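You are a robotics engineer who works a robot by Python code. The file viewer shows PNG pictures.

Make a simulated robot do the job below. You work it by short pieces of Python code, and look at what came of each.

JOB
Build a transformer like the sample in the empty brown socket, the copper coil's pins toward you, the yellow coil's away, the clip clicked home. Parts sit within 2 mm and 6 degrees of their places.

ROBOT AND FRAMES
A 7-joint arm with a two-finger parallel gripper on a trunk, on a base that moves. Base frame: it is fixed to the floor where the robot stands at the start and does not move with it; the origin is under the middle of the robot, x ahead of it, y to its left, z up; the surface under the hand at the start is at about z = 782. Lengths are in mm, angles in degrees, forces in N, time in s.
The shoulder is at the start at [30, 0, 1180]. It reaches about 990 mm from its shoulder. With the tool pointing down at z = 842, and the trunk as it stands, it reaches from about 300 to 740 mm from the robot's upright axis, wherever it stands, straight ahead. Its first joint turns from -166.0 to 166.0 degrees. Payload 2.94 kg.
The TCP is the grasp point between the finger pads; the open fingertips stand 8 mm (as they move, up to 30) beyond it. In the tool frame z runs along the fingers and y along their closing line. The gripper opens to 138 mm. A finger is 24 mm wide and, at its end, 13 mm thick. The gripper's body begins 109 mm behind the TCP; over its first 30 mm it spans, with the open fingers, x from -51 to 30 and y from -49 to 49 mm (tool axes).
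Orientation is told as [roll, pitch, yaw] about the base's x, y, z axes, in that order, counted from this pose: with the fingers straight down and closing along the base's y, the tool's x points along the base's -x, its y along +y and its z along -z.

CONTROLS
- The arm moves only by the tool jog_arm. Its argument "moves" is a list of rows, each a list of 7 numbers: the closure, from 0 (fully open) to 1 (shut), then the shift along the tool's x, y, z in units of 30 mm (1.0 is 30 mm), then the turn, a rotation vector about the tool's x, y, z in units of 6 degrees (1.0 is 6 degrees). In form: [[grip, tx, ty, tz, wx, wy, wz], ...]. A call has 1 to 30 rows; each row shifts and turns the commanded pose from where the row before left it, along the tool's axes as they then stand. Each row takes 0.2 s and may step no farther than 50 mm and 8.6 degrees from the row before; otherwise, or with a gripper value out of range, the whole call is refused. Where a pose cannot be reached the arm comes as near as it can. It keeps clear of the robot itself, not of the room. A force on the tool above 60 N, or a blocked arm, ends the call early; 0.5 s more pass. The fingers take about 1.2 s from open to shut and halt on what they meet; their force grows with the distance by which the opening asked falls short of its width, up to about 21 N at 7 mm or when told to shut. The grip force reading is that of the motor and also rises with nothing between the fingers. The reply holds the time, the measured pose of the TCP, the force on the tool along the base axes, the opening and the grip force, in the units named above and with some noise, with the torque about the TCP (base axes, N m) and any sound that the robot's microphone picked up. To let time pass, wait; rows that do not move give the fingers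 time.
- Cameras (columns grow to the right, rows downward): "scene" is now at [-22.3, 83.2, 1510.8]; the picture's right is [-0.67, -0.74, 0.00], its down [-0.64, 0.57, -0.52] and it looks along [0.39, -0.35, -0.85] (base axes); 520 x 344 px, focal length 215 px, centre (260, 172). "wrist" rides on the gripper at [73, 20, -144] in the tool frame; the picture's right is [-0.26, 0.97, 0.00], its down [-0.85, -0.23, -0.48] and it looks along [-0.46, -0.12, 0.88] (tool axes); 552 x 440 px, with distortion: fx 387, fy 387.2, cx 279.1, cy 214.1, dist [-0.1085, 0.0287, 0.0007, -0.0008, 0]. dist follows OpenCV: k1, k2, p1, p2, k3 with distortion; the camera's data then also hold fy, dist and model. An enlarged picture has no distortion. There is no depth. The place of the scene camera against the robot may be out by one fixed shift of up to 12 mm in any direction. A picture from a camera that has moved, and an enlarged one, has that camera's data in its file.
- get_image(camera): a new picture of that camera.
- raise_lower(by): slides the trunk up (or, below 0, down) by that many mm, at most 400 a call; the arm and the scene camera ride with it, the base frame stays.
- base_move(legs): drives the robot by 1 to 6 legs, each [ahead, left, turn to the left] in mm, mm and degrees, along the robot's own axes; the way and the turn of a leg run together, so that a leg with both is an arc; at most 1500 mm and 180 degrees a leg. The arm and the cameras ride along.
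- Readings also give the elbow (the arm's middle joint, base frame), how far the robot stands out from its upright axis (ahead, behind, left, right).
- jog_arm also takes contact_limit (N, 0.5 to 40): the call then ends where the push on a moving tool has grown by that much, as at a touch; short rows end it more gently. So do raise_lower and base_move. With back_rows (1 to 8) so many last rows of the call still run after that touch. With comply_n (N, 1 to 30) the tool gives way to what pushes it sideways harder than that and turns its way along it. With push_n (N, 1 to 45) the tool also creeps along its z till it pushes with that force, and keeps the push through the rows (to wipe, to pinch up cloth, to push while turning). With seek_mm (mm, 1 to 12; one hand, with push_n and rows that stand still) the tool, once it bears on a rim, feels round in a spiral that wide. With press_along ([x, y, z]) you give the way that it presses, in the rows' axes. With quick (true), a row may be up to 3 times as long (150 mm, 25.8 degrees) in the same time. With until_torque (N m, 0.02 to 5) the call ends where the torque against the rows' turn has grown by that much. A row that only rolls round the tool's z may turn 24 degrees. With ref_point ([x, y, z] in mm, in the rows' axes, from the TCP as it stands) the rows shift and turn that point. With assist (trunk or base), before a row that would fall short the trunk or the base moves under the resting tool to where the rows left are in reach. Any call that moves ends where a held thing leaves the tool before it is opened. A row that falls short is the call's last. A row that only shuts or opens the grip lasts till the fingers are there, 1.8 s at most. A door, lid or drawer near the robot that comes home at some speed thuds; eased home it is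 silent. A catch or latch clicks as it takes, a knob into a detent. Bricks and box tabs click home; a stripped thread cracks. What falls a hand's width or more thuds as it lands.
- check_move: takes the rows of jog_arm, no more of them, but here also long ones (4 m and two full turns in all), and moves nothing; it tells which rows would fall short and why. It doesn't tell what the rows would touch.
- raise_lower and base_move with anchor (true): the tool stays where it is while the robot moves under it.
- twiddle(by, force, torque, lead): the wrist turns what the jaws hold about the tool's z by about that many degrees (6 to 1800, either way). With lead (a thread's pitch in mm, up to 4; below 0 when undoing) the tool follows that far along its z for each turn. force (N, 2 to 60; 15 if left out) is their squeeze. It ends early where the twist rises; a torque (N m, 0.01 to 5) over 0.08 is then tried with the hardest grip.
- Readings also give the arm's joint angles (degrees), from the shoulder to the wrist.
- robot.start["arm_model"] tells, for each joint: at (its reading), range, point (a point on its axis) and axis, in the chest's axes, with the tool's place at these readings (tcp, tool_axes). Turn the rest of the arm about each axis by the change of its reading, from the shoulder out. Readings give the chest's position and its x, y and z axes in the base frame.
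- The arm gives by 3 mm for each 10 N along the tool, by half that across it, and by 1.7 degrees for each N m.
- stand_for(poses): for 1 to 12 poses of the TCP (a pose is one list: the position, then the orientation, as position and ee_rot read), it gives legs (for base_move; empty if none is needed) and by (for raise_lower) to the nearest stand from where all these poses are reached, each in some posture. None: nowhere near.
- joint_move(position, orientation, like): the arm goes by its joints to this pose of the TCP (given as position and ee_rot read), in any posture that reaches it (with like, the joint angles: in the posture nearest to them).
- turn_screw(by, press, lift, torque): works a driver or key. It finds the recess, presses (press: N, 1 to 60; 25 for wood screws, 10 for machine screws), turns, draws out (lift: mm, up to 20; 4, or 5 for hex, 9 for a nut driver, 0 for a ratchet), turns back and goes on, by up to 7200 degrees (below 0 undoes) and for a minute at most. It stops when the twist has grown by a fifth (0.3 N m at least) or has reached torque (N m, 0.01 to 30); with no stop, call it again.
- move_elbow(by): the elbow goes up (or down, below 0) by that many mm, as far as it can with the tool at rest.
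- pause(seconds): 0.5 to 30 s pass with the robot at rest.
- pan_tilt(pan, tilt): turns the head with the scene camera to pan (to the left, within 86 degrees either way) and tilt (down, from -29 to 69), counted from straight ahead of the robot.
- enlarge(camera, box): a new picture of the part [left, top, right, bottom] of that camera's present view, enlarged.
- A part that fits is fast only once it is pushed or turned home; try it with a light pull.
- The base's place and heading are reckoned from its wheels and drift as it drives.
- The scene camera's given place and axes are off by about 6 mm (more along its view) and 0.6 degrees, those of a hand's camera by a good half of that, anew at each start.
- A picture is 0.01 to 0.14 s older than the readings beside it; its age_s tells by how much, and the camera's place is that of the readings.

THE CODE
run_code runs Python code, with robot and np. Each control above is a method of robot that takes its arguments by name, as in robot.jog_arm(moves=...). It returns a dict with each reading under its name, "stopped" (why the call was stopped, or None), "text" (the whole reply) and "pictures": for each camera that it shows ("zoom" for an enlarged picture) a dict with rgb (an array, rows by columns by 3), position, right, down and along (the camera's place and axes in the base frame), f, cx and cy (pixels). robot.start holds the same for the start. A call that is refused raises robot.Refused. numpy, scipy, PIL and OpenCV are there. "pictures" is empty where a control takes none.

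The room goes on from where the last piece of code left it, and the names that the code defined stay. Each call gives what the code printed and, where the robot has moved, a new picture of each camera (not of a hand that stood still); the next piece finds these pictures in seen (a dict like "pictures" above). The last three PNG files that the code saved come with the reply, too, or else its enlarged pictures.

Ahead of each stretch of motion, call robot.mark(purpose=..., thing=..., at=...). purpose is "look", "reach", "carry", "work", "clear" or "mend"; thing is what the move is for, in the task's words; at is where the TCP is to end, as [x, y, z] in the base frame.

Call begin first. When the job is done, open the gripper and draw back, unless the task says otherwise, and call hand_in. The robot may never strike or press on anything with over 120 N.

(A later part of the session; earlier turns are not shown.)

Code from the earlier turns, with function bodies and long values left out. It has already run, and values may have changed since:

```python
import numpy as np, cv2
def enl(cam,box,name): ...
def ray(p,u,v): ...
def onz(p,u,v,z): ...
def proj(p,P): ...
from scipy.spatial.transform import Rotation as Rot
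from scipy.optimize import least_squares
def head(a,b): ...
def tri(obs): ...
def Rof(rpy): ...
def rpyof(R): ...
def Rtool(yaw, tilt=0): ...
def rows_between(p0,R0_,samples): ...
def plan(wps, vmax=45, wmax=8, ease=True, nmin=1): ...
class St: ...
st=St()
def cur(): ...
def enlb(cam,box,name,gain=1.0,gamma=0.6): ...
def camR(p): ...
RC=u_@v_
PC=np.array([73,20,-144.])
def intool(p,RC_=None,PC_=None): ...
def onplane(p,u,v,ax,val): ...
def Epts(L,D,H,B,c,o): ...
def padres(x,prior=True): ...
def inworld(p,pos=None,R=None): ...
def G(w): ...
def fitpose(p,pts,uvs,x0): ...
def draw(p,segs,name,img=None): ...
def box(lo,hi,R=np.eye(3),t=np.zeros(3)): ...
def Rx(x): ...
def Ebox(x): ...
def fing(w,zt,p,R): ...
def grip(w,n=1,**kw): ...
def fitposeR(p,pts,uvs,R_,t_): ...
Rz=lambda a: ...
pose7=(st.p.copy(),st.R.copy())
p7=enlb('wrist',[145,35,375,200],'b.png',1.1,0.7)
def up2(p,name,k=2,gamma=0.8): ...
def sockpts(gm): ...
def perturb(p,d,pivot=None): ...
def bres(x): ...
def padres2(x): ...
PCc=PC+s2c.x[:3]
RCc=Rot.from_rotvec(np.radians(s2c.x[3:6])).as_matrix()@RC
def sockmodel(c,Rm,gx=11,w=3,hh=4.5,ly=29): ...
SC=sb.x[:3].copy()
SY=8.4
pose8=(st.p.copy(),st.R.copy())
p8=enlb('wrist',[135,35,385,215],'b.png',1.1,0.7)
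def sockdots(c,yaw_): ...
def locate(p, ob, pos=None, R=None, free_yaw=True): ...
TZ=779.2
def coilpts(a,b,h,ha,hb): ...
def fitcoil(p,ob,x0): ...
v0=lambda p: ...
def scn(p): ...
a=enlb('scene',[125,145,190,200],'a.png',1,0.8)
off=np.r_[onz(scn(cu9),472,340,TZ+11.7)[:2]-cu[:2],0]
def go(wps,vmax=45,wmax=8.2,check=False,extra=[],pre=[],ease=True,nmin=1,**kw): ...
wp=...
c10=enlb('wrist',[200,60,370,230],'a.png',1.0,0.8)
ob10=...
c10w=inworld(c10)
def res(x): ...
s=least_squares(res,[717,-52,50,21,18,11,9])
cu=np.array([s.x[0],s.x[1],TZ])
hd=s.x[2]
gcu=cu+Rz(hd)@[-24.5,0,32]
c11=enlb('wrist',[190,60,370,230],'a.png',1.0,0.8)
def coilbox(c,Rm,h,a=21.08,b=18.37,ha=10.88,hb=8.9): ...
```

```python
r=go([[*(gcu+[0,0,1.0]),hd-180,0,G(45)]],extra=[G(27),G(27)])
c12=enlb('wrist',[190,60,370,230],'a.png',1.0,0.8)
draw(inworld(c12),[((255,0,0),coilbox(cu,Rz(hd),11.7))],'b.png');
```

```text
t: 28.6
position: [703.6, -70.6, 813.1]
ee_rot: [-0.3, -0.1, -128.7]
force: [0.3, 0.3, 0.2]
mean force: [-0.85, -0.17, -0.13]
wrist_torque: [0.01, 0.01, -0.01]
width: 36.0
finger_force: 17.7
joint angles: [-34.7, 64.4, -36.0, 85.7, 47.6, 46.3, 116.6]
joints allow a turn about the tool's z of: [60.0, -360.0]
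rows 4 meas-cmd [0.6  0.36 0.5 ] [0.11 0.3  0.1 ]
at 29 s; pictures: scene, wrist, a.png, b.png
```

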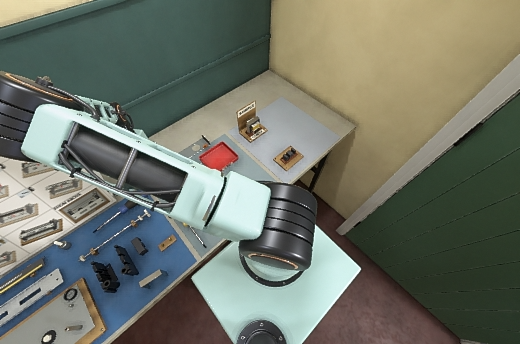

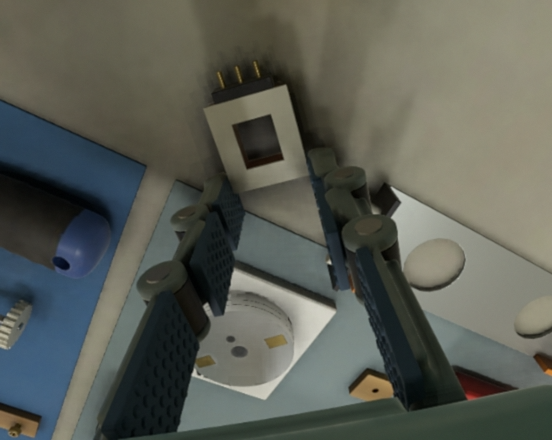

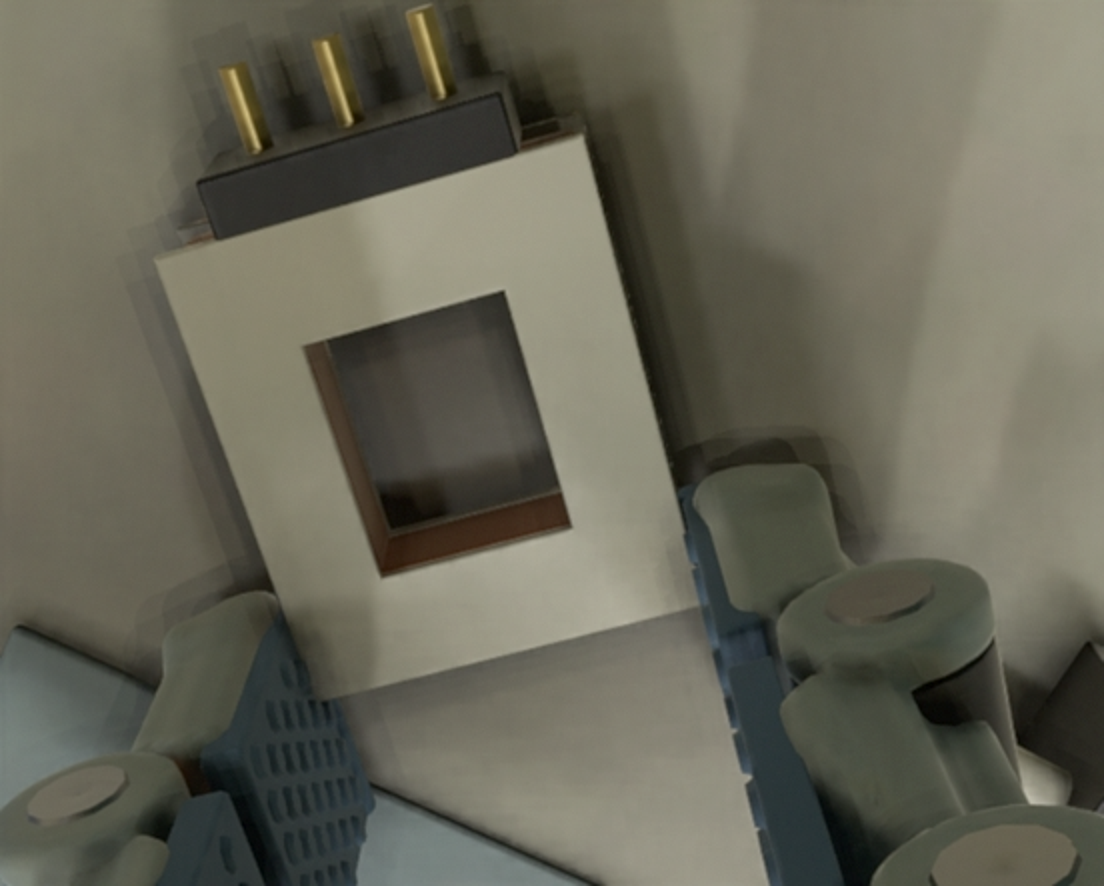

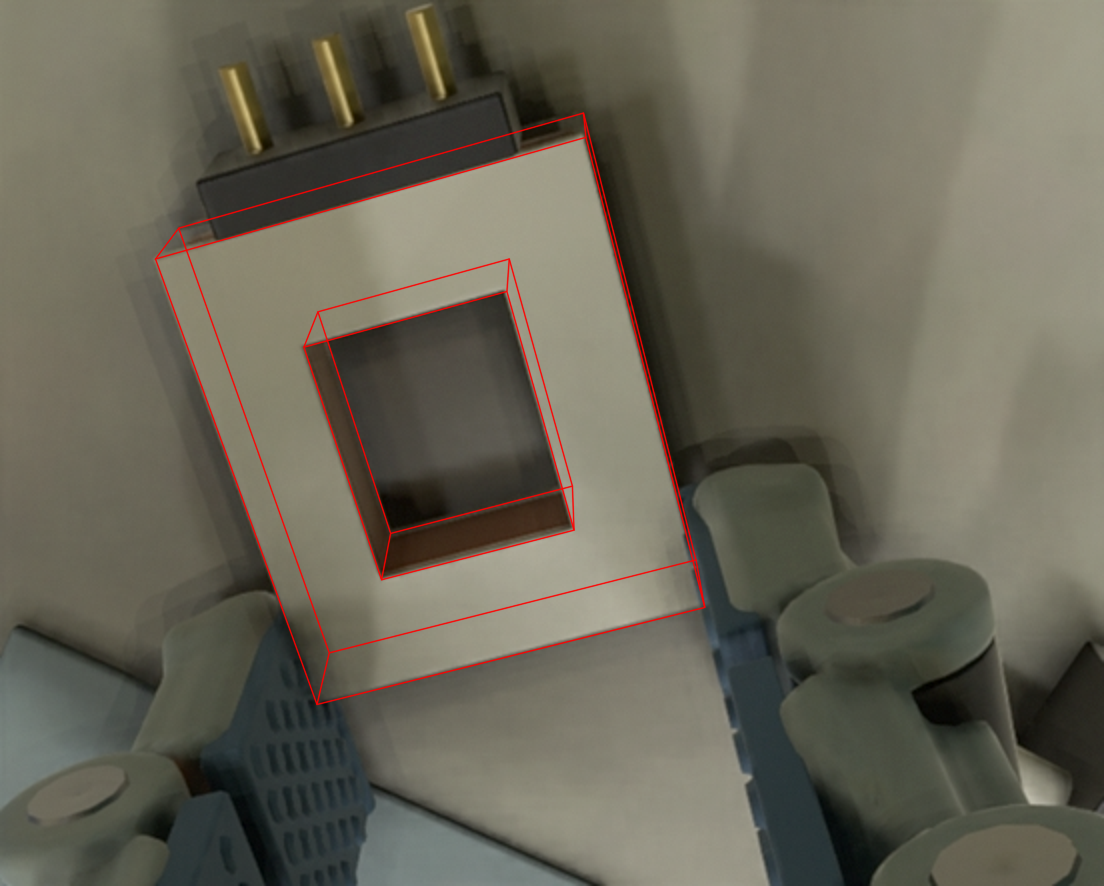

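```python
tC=np.array([24.55,0,33.5]); Rs=Rtool(SY,0)
seatC=SC+[0,0,7.8]-Rs@tC; pre=seatC+[0,0,28]; g=st.g; print(seatC,pre)
wp=[[*(st.p+[0,-2,45]),hd-180+2,0,g],[650,-190,935,-100,0,g],[530,-440,940,-25,0,g],[*(pre+[2,12,35]),5,0,g],[*pre,SY,0,g]]
go(wp,vmax=42,check=True)
robot.mark(purpose='carry',thing='copper coil',at=[float(v) for v in seatC])
r=go(wp,vmax=42)
pose13=(st.p.copy(),st.R.copy())
c13=enlb('wrist',[180,70,350,230],'a.png',1.0,0.8)
p13=enlb('wrist',[125,15,395,235],'b.png',1.1,0.7)
draw(inworld(p13),[((0,255,0),sockdots(SC,SY)),((255,0,0),Ebox(np.r_[SC,0,0,SY+90]))],'c.png');
```

```text
[ 488.6  -550.05  838.86] [ 488.6  -550.05  866.86]
20 every row is in reach
t: 33.1
position: [487.0, -551.4, 867.0]
ee_rot: [-0.1, -0.1, 8.2]
force: [0.4, 0.2, -0.7]
wrist_torque: [0.02, 0.02, 0.0]
width: 36.0
finger_force: 17.8
joint angles: [43.1, 38.7, -9.8, 116.4, 14.0, 25.9, -63.9]
joints allow a turn about the tool's z of: [280.0, -170.0]
rows 20 meas-cmd [-1.6  -1.35  0.14] [-0.08 -0.11 -0.2 ]
at 33 s; pictures: scene, wrist, a.png, b.png, c.png
```

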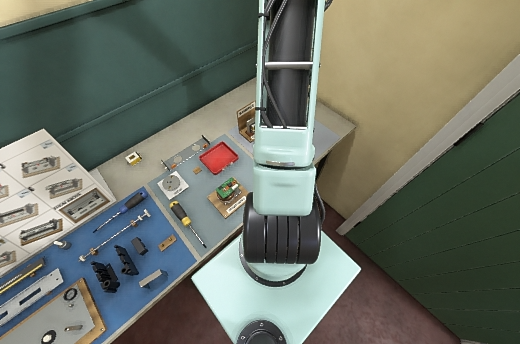

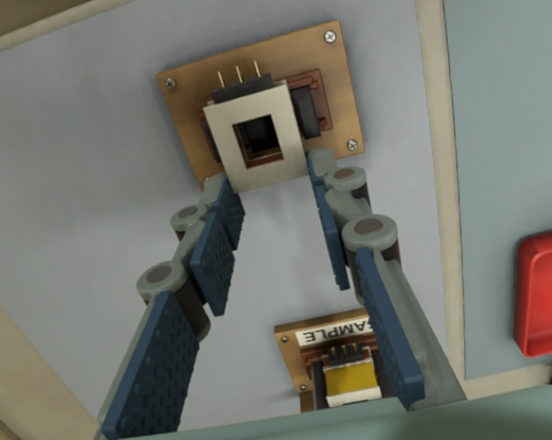

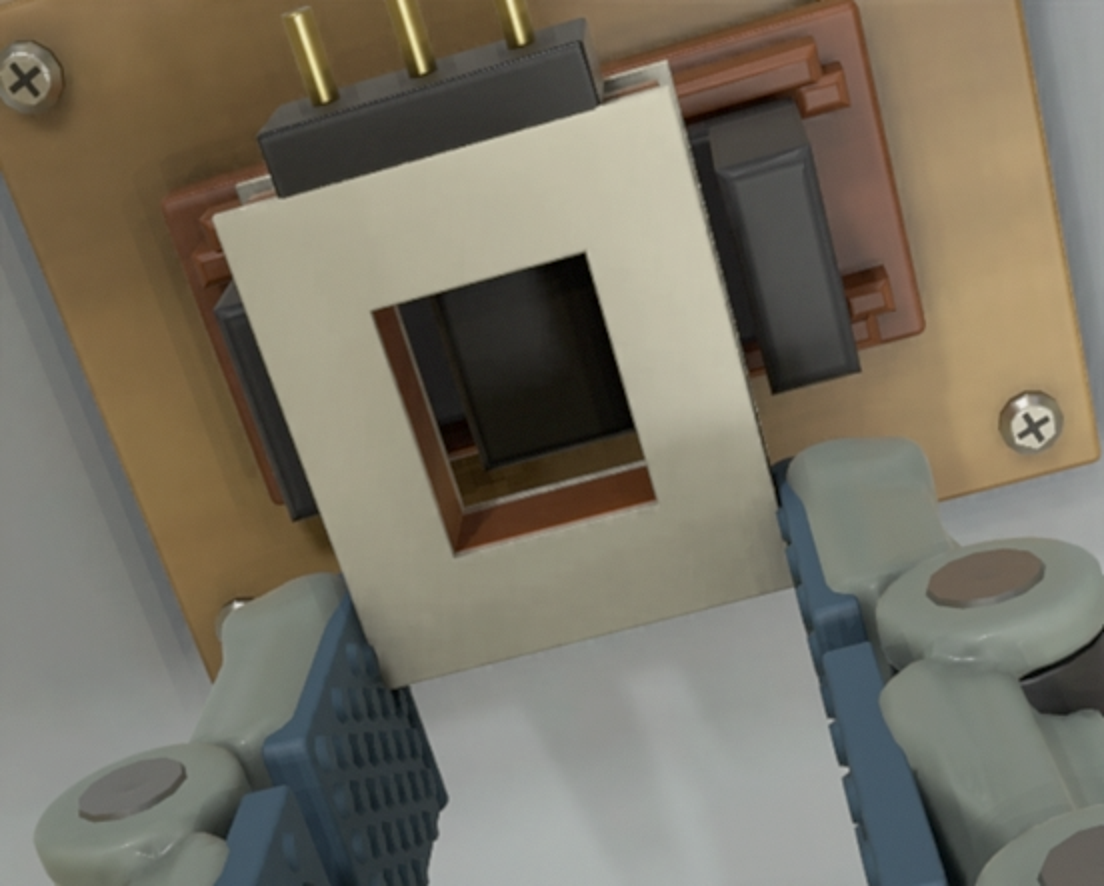

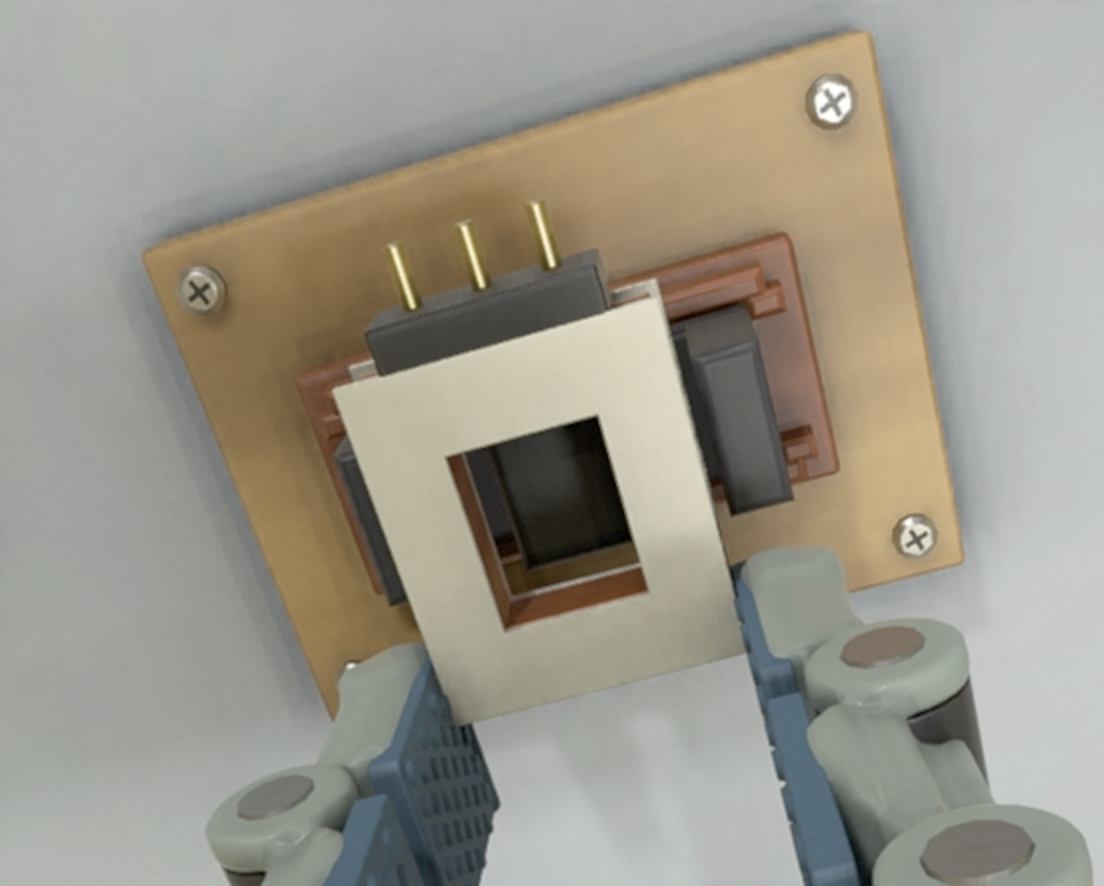

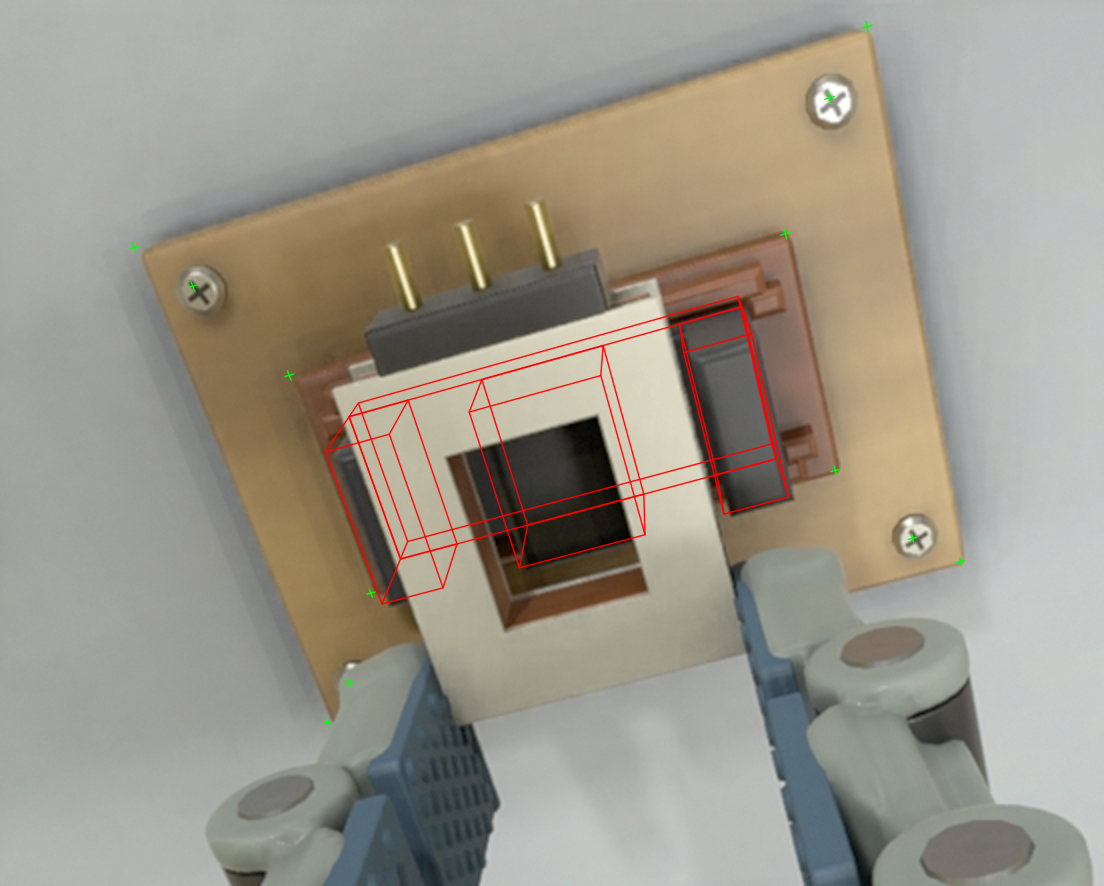

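```python
pp,RR=locate(p13,{'sFR':(199,292),'sFL':(833,102),'sBL':(917,539),'pFR':(141,253),'pFL':(872,32),'pBL':(965,564),'bFR':(295,380),'bFL':(790,236),'bBL':(840,472)})
q=inworld(c13,pp,RR)
# core: socket-local x depth, y length
Etop={'a':((10.5,19.05,25.8),(772,394)),'b':((10.5,27.5,25.8),(861,371)),'c':((-10.5,27.5,25.8),(808,147)),'d':((-10.5,-27.5,25.8),(215,313)),'e':((10.5,-27.5,25.8),(293,521)),'f':((10.5,-8.5,25.8),(485,470))}
def res(x):
    return np.concatenate([proj(q,SC+Rz(SY)@(np.r_[x[:2],x[3]]+Rz(x[2])@np.array(P)))-uv for P,uv in Etop.values()]+[[x[3]/0.1]])
s=least_squares(res,[0,0,0,0]);print('core in socket',s.x,s.fun);xEs=s.x
d=coilpts(21.08,18.37,11.7,10.88,8.9)
ob={'tpp':(212,216),'tpm':(675,84),'tmp':(388,689),'hpp':(371,311),'hpm':(586,251),'hmm':(657,500),'hmp':(455,555),'bpp':(235,182),'bpm':(667,61)}
Rc0=Rtool(0,0).T@Rz(180)
RCu,tCu=fitposeR(intool(c13,RCc,PCc),[d[k] for k in ob],np.array(list(ob.values()),float),Rc0,tC)
print('coil rel socket',Rz(SY).T@(pp+RR@tCu-SC),Rot.from_matrix(Rz(SY+180).T@RR@RCu).as_euler('xyz',degrees=True))
ob={'tpp':(156,259),'tpm':(584,133),'hpp':(303,347),'hpm':(505,290),'hmm':(572,527),'hmp':(381,577),'tmp':(317,701)}
fitposeR(intool(c12,RCc,PCc),[d[k] for k in ob],np.array(list(ob.values()),float),Rc0,tC)
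draw(q,[((255,0,0),coilbox(pp+RR@tCu,RR@RCu,11.7)),((0,255,0),Ebox(np.r_[SC+Rz(SY)@np.r_[xEs[:2],xEs[3]],0,0,SY+90+xEs[2]]))],'a.png');
```

```text
offset [-0.78 -0.85  0.53  0.03 -0.02 -0.22] res 0.27179083102488016 0.5541351388009161
core in socket [ 0.08  0.04 -0.02 -0.13] [-0.4   1.63  0.62  0.68  1.39 -3.36 -1.42 -2.   -0.1   2.01 -0.15  1.93
 -1.31]
[24.77 -0.19 33.96  1.05  0.83  0.06] res 2.9671877077391855 1.5373309859616826
coil rel socket [-1.1  -0.8  35.86] [ 1.02 -0.81 -0.28]
[24.48 -0.24 34.26  0.69  0.18 -0.14] res 2.295457355655799 0.8839084070297549
at 33 s; pictures: a.png
```

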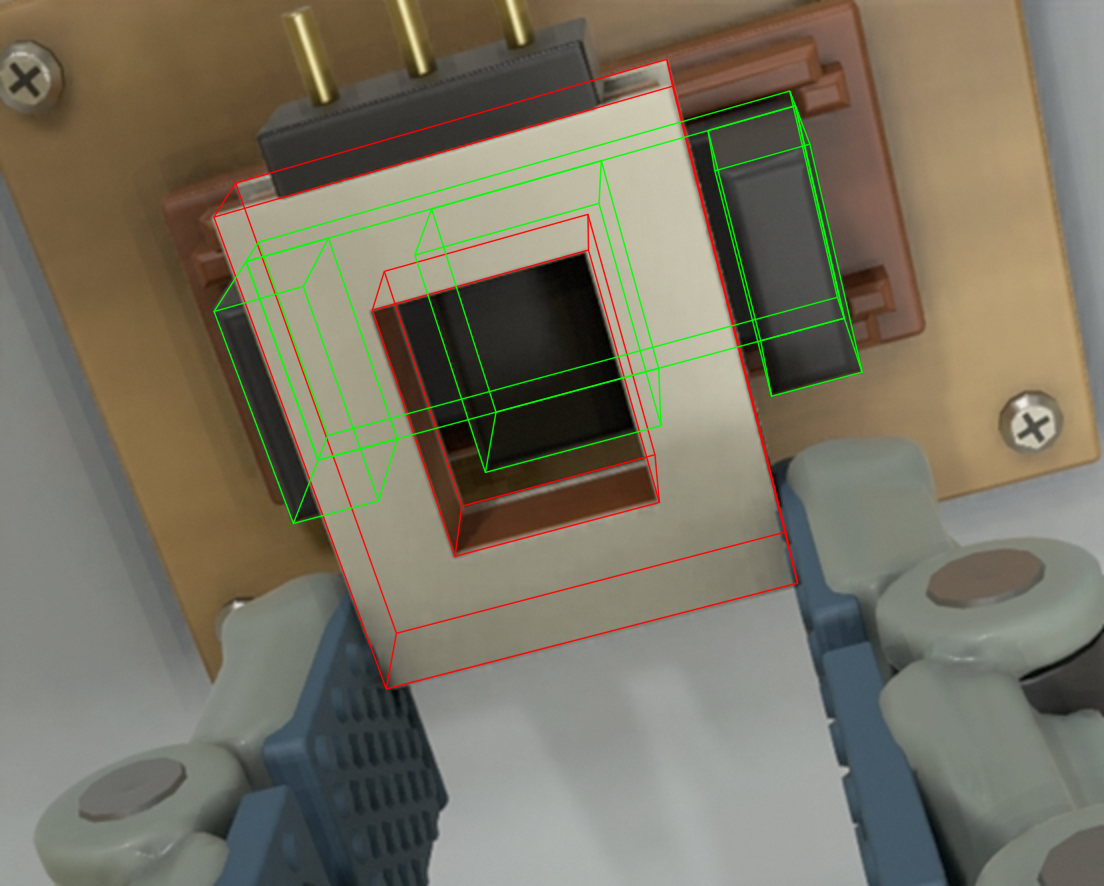

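```python
tgt=st.p+Rz(SY)@[1.05,0.72,-8]
r=go([[*tgt,SY+0.25,0,st.g]],vmax=6)
pose14=(st.p.copy(),st.R.copy())
c14=enlb('wrist',[180,70,350,230],'a.png',1.0,0.7)
p14=enlb('wrist',[125,15,395,235],'b.png',1.1,0.7)
k14=enlb('wrist',[222,105,296,175],'c.png',1.5,0.5)
```

```text
t: 34.0
position: [489.7, -551.1, 859.6]
ee_rot: [0.0, 0.0, 8.7]
force: [0.0, -0.1, -0.5]
wrist_torque: [0.02, -0.04, 0.05]
width: 36.0
finger_force: 17.4
joint angles: [43.4, 39.9, -9.2, 116.0, 14.1, 25.0, -64.3]
joints allow a turn about the tool's z of: [280.0, -170.0]
rows 3 meas-cmd [ 0.17 -1.91  0.74] [0.   0.   0.05]
at 34 s; pictures: scene, wrist, a.png, b.png, c.png
```

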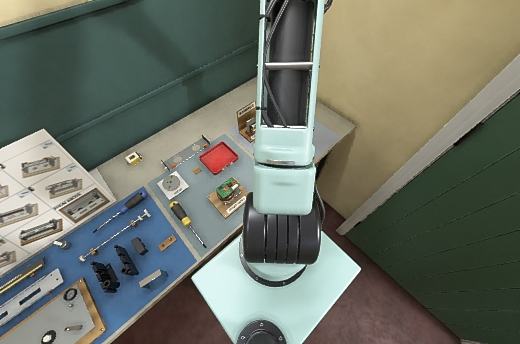

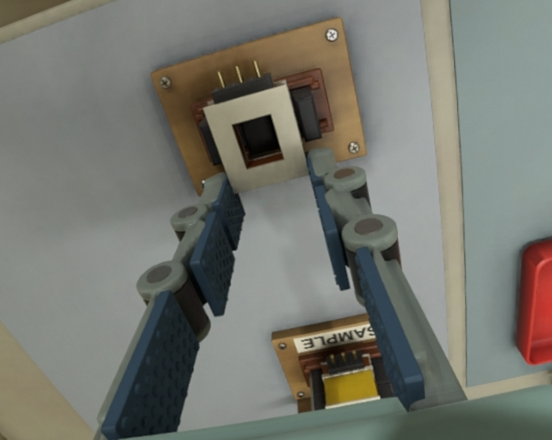

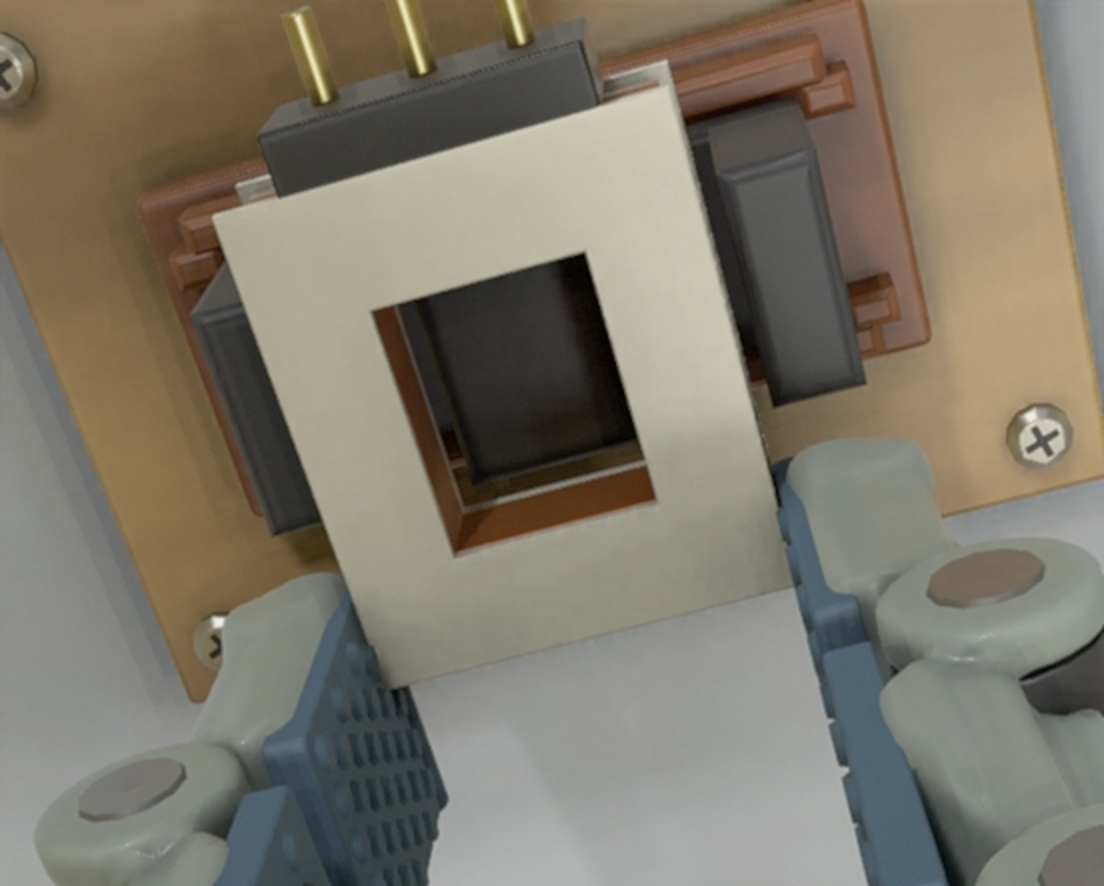

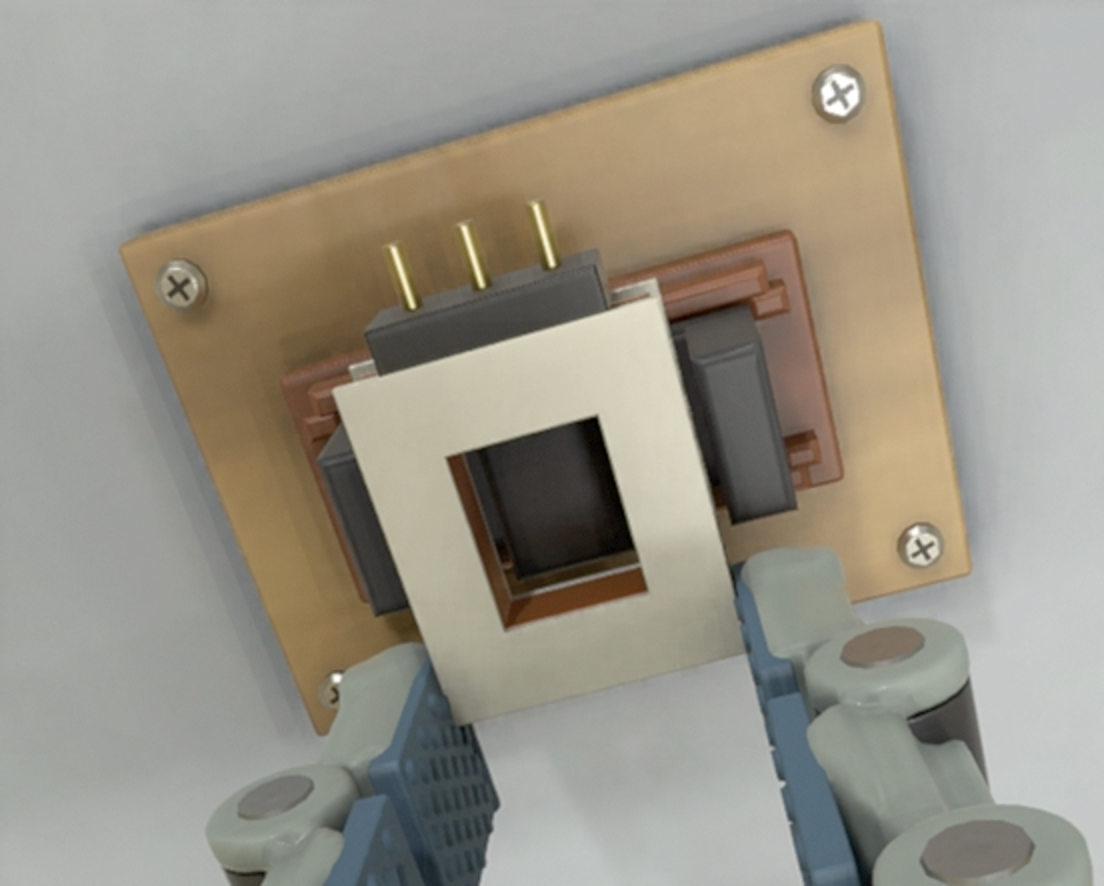

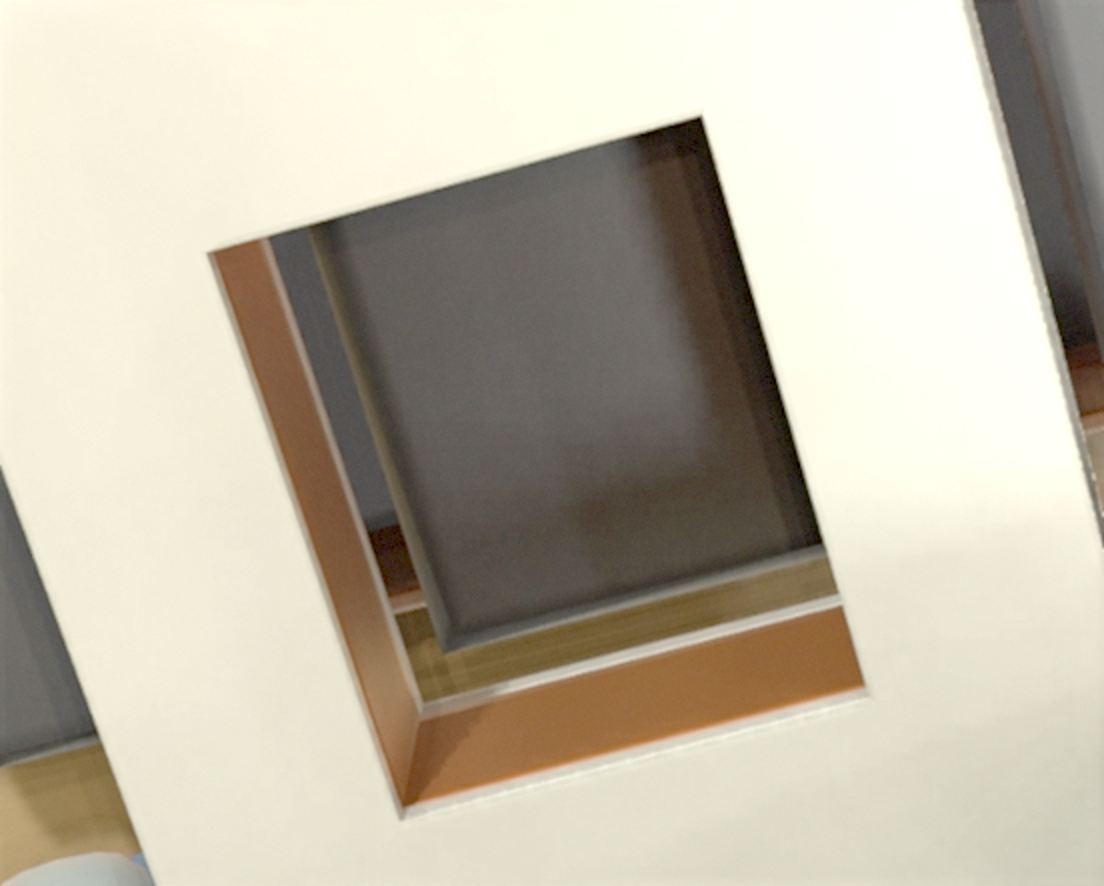

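```python
pp,RR=locate(p14,{'sFR':(179,287),'sFL':(839,94),'sBL':(923,549),'pFR':(119,247),'pFL':(880,20),'pBL':(973,574),'bFR':(280,382),'bFL':(793,233),'bBL':(845,481)})
print('coil rel socket',Rz(SY).T@(pp+RR@tCu-SC),Rot.from_matrix(Rz(SY+180).T@RR@RCu).as_euler('xyz',degrees=True))
q=inworld(k14,pp,RR); zc_=(pp+RR@tCu)[2]
L=lambda P:Rz(SY).T@(P-SC)
print('leg corner',L(onz(q,443,653,SC[2]+25.7)),L(onz(q,309,224,SC[2]+25.7)),L(onz(q,826,556,SC[2]+25.7)))
print('hole bottom',L(onz(q,421,706,zc_)),L(onz(q,271,237,zc_)),L(onz(q,840,594,zc_)))
print('hole top',[L(onz(q,*uv,zc_+11.7)) for uv in [(205,252),(703,113),(871,697),(400,822)]])
```

```text
offset [-0.07 -1.19  0.43 -0.01  0.01 -0.12] res 0.3041475756447477 0.7207194124522213
coil rel socket [ 0.58 -0.71 27.78] [ 1.05 -0.84  0.07]
leg corner [10.61 -8.37 25.7 ] [-6.82 -8.23 25.7 ] [10.7   7.09 25.7 ]
hole bottom [11.78 -9.48 27.78] [-7.2  -9.39 27.78] [11.63  7.39 27.78]
hole top [array([-10.  ,  -9.68,  39.48]), array([-10.13,   8.25,  39.48]), array([11.73,  8.44, 39.48]), array([11.91, -9.47, 39.48])]
at 34 s; pictures: none, as the robot has not moved
```

```python
tgt=st.p+Rz(SY)@[-0.7,0.65,-1.0]
r=go([[*tgt,st.yaw,0,st.g]],vmax=6)
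p15=enlb('wrist',[125,15,395,235],'b.png',1.1,0.7)
k15=enlb('wrist',[222,105,296,175],'c.png',1.5,0.5)
```

```text
t: 34.6
position: [488.4, -548.1, 859.6]
ee_rot: [0.0, 0.0, 8.7]
force: [-0.1, -0.1, -1.3]
wrist_torque: [0.02, -0.04, 0.0]
width: 36.0
finger_force: 17.3
joint angles: [43.3, 39.9, -9.2, 116.3, 14.2, 24.8, -64.3]
joints allow a turn about the tool's z of: [280.0, -170.0]
rows 2 meas-cmd [-0.35  0.55  1.74] [0.   0.   0.05]
at 35 s; pictures: scene, wrist, b.png, c.png
```

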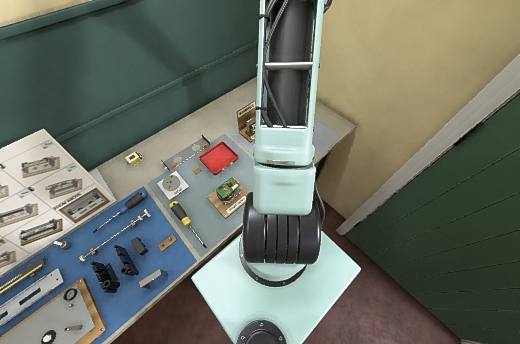

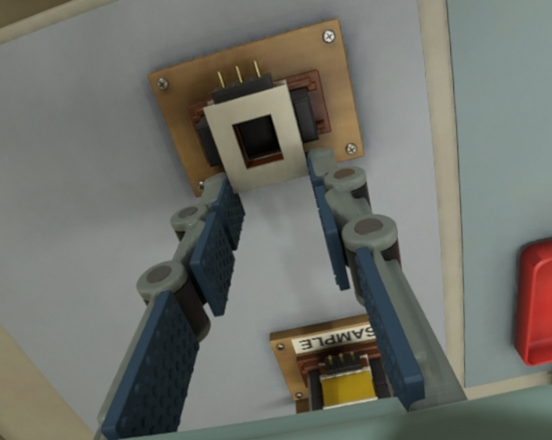

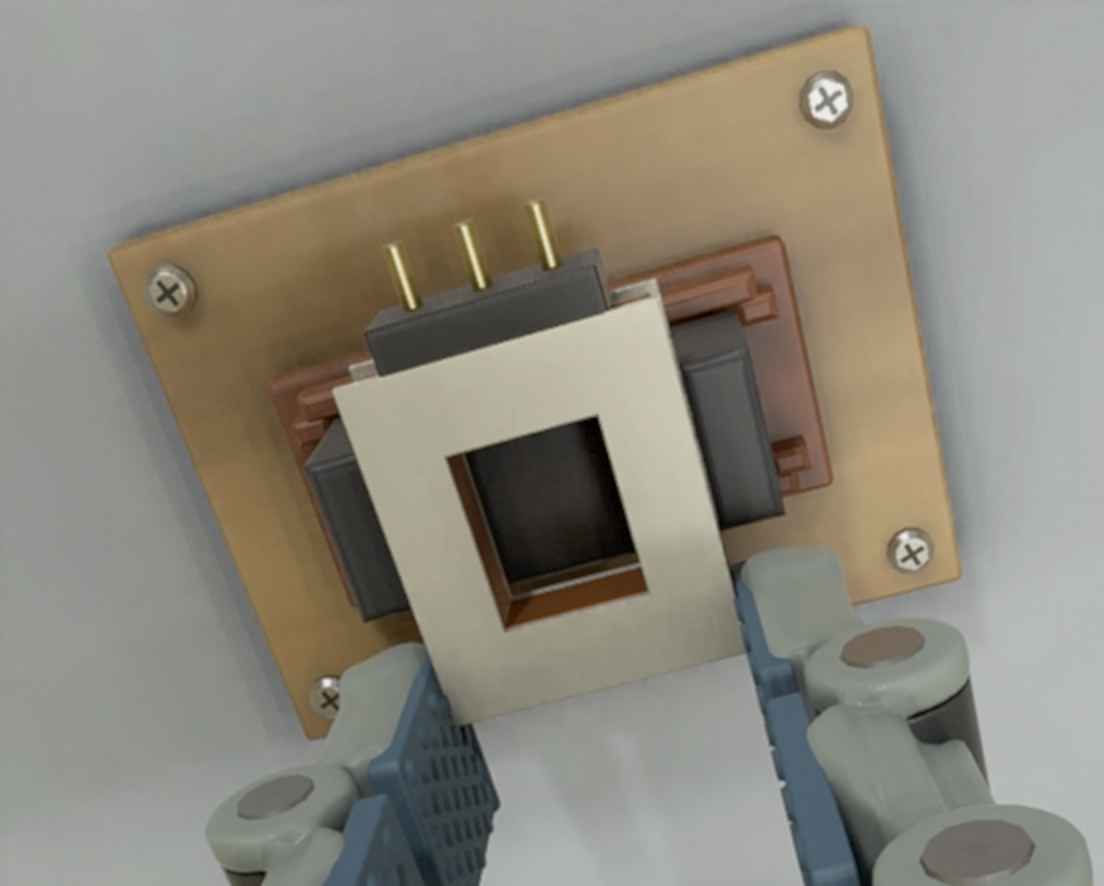

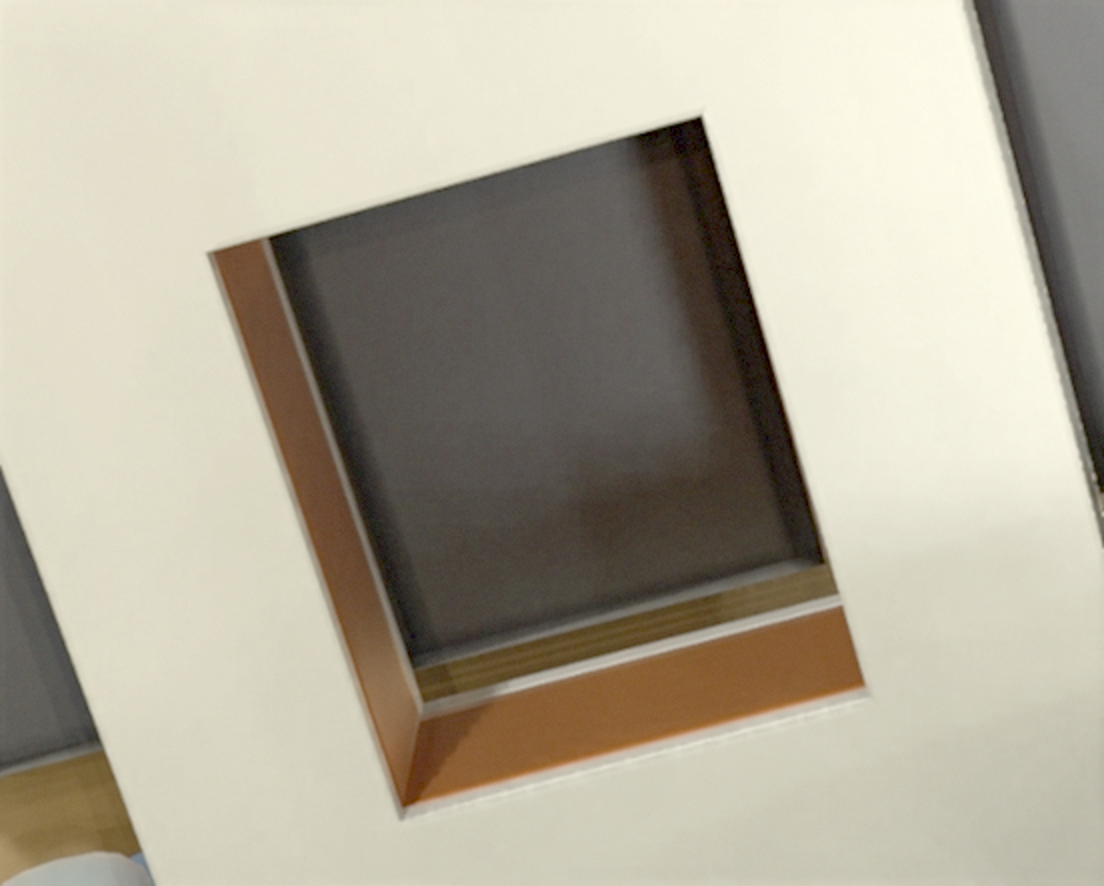

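```python
pose15=(st.p.copy(),st.R.copy())
pp,RR=locate(p15,{'sFR':(168,292),'sFL':(828,100),'sBL':(912,555),'sBR':(330,699),'pFR':(107,252),'pFL':(869,26),'pBL':(961,579),'bFR':(270,387),'bFL':(782,238),'bBL':(834,485)})
print('coil rel socket',Rz(SY).T@(pp+RR@tCu-SC),Rot.from_matrix(Rz(SY+180).T@RR@RCu).as_euler('xyz',degrees=True))
q=inworld(k15,pp,RR); zc_=(pp+RR@tCu)[2]
print('leg corner',L(onz(q,824,561,SC[2]+25.7)),L(onz(q,413,671,SC[2]+25.7)))
print('hole bottom',L(onz(q,421,706,zc_)),L(onz(q,271,237,zc_)),L(onz(q,840,594,zc_)))
for p,(a_,b_) in [(p7,pose7),(p8,pose8),(p13,pose13),(p14,pose14),(p15,pose15)]:
    Rt_=camR(p)@RC.T
    print('cam-cmd',p['position']-Rt_@PC-a_)
```

```text
offset [ 0.2  -0.07  1.24 -0.03 -0.05  0.03] res 0.4299965443916842 0.9627532794280379
coil rel socket [ 0.35  0.94 27.56] [ 1.08 -0.79  0.21]
leg corner [10.56  8.65 25.7 ] [10.75 -8.01 25.7 ]
hole bottom [11.58 -7.8  27.56] [-7.41 -7.76 27.56] [11.38  9.06 27.56]
cam-cmd [-0.5  -2.7   2.68]
cam-cmd [ 1.2  -2.55  0.6 ]
cam-cmd [-1.07 -2.03  2.36]
cam-cmd [-0.57 -2.97  2.37]
cam-cmd [-0.15 -1.06  2.91]
at 35 s; pictures: none, as the robot has not moved
```

```python
t1=st.p+Rz(SY)@[-0.25,-0.6,-0.7]
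r=go([[*t1,st.yaw-0.1,0,st.g],[*(t1+[0,0,-4.5]),st.yaw-0.1,0,st.g]],vmax=0.9,ease=False,contact_limit=2)
p16=enlb('wrist',[125,15,395,235],'b.png',1.1,0.7)
k16=enlb('wrist',[222,105,296,175],'c.png',1.5,0.5)
```

```text
t: 36.3
position: [487.4, -549.7, 855.1]
ee_rot: [0.0, 0.0, 8.7]
force: [0.0, 0.5, -0.9]
wrist_torque: [0.0, -0.01, 0.03]
width: 36.0
finger_force: 17.9
joint angles: [43.8, 40.6, -8.9, 116.1, 14.3, 24.3, -64.6]
joints allow a turn about the tool's z of: [280.0, -170.0]
rows 7 meas-cmd [-1.19 -0.42  2.44] [0.   0.   0.15]
at 36 s; pictures: scene, wrist, b.png, c.png
```

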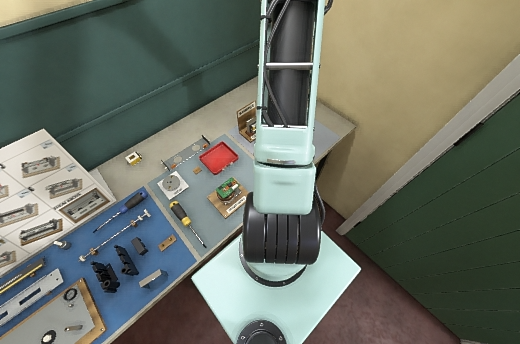

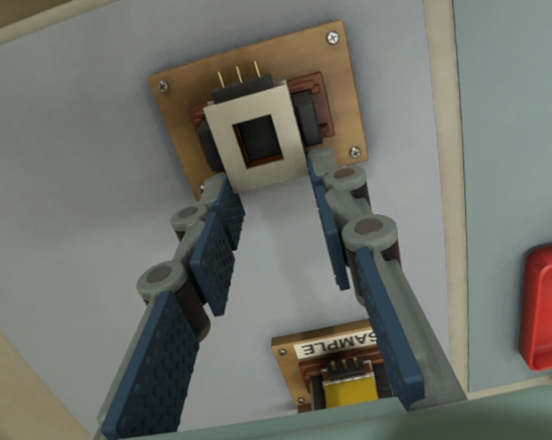

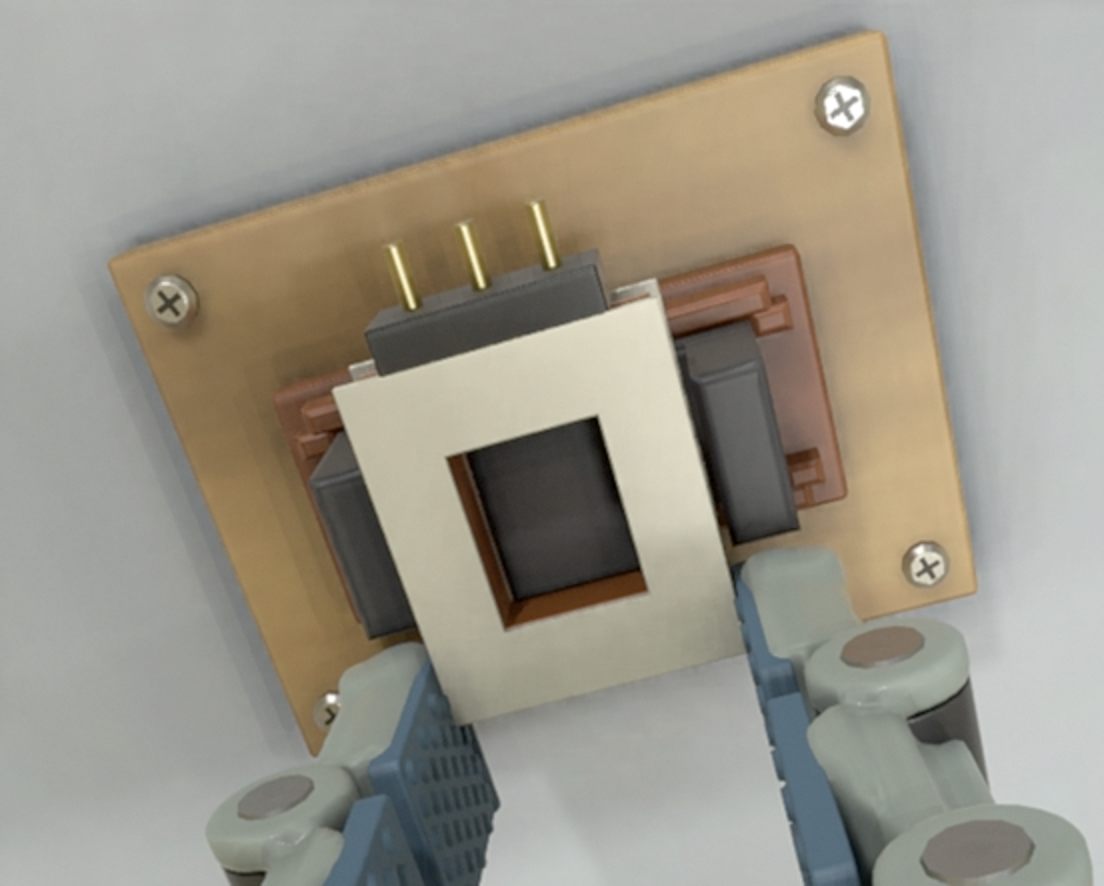

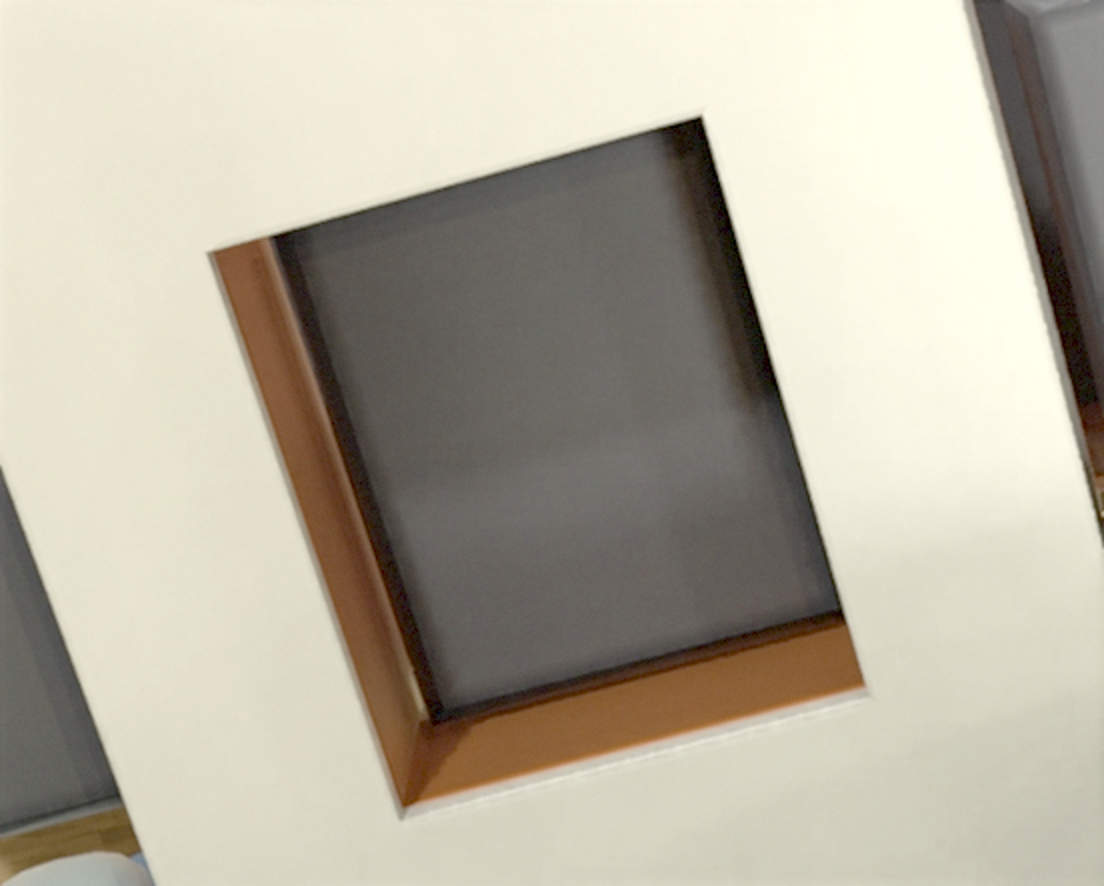

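```python
pp,RR=locate(p16,{'sFR':(169,302),'sFL':(844,106),'sBL':(928,568),'pFR':(107,262),'pFL':(886,32),'pBL':(977,593),'bFR':(273,395),'bFL':(797,246),'bBL':(848,498)})
rel=L(pp+RR@tCu);print(rel)
r=go([[*(st.p+[0,0,7.8-rel[2]-1.2]),st.yaw,0,st.g]],vmax=2.5,ease=False,contact_limit=3)
p17=enlb('wrist',[105,15,405,255],'b.png',1.1,0.7)
c17=enlb('wrist',[180,70,350,230],'a.png',1.0,0.7)
```

```text
offset [-0.16 -0.95  1.47  0.04 -0.01  0.05] res 0.3648046904685601 1.05413908068662
[-0.41 -0.41 22.61]
t: 38.4
position: [488.4, -549.6, 838.3]
ee_rot: [0.0, 0.0, 8.7]
force: [0.2, 0.4, 0.2]
wrist_torque: [-0.04, -0.01, 0.0]
width: 36.0
finger_force: 17.7
joint angles: [44.3, 42.8, -8.2, 115.4, 14.6, 22.7, -64.8]
joints allow a turn about the tool's z of: [280.0, -170.0]
stopped in row 7: the force on the tool changed by as much as was asked; the commanded pose now lies on the row's line, as far along as the tool got
rows 7 meas-cmd [-0.19 -0.32  1.65] [0.   0.   0.15]
at 38 s; pictures: scene, wrist, b.png, a.png
```

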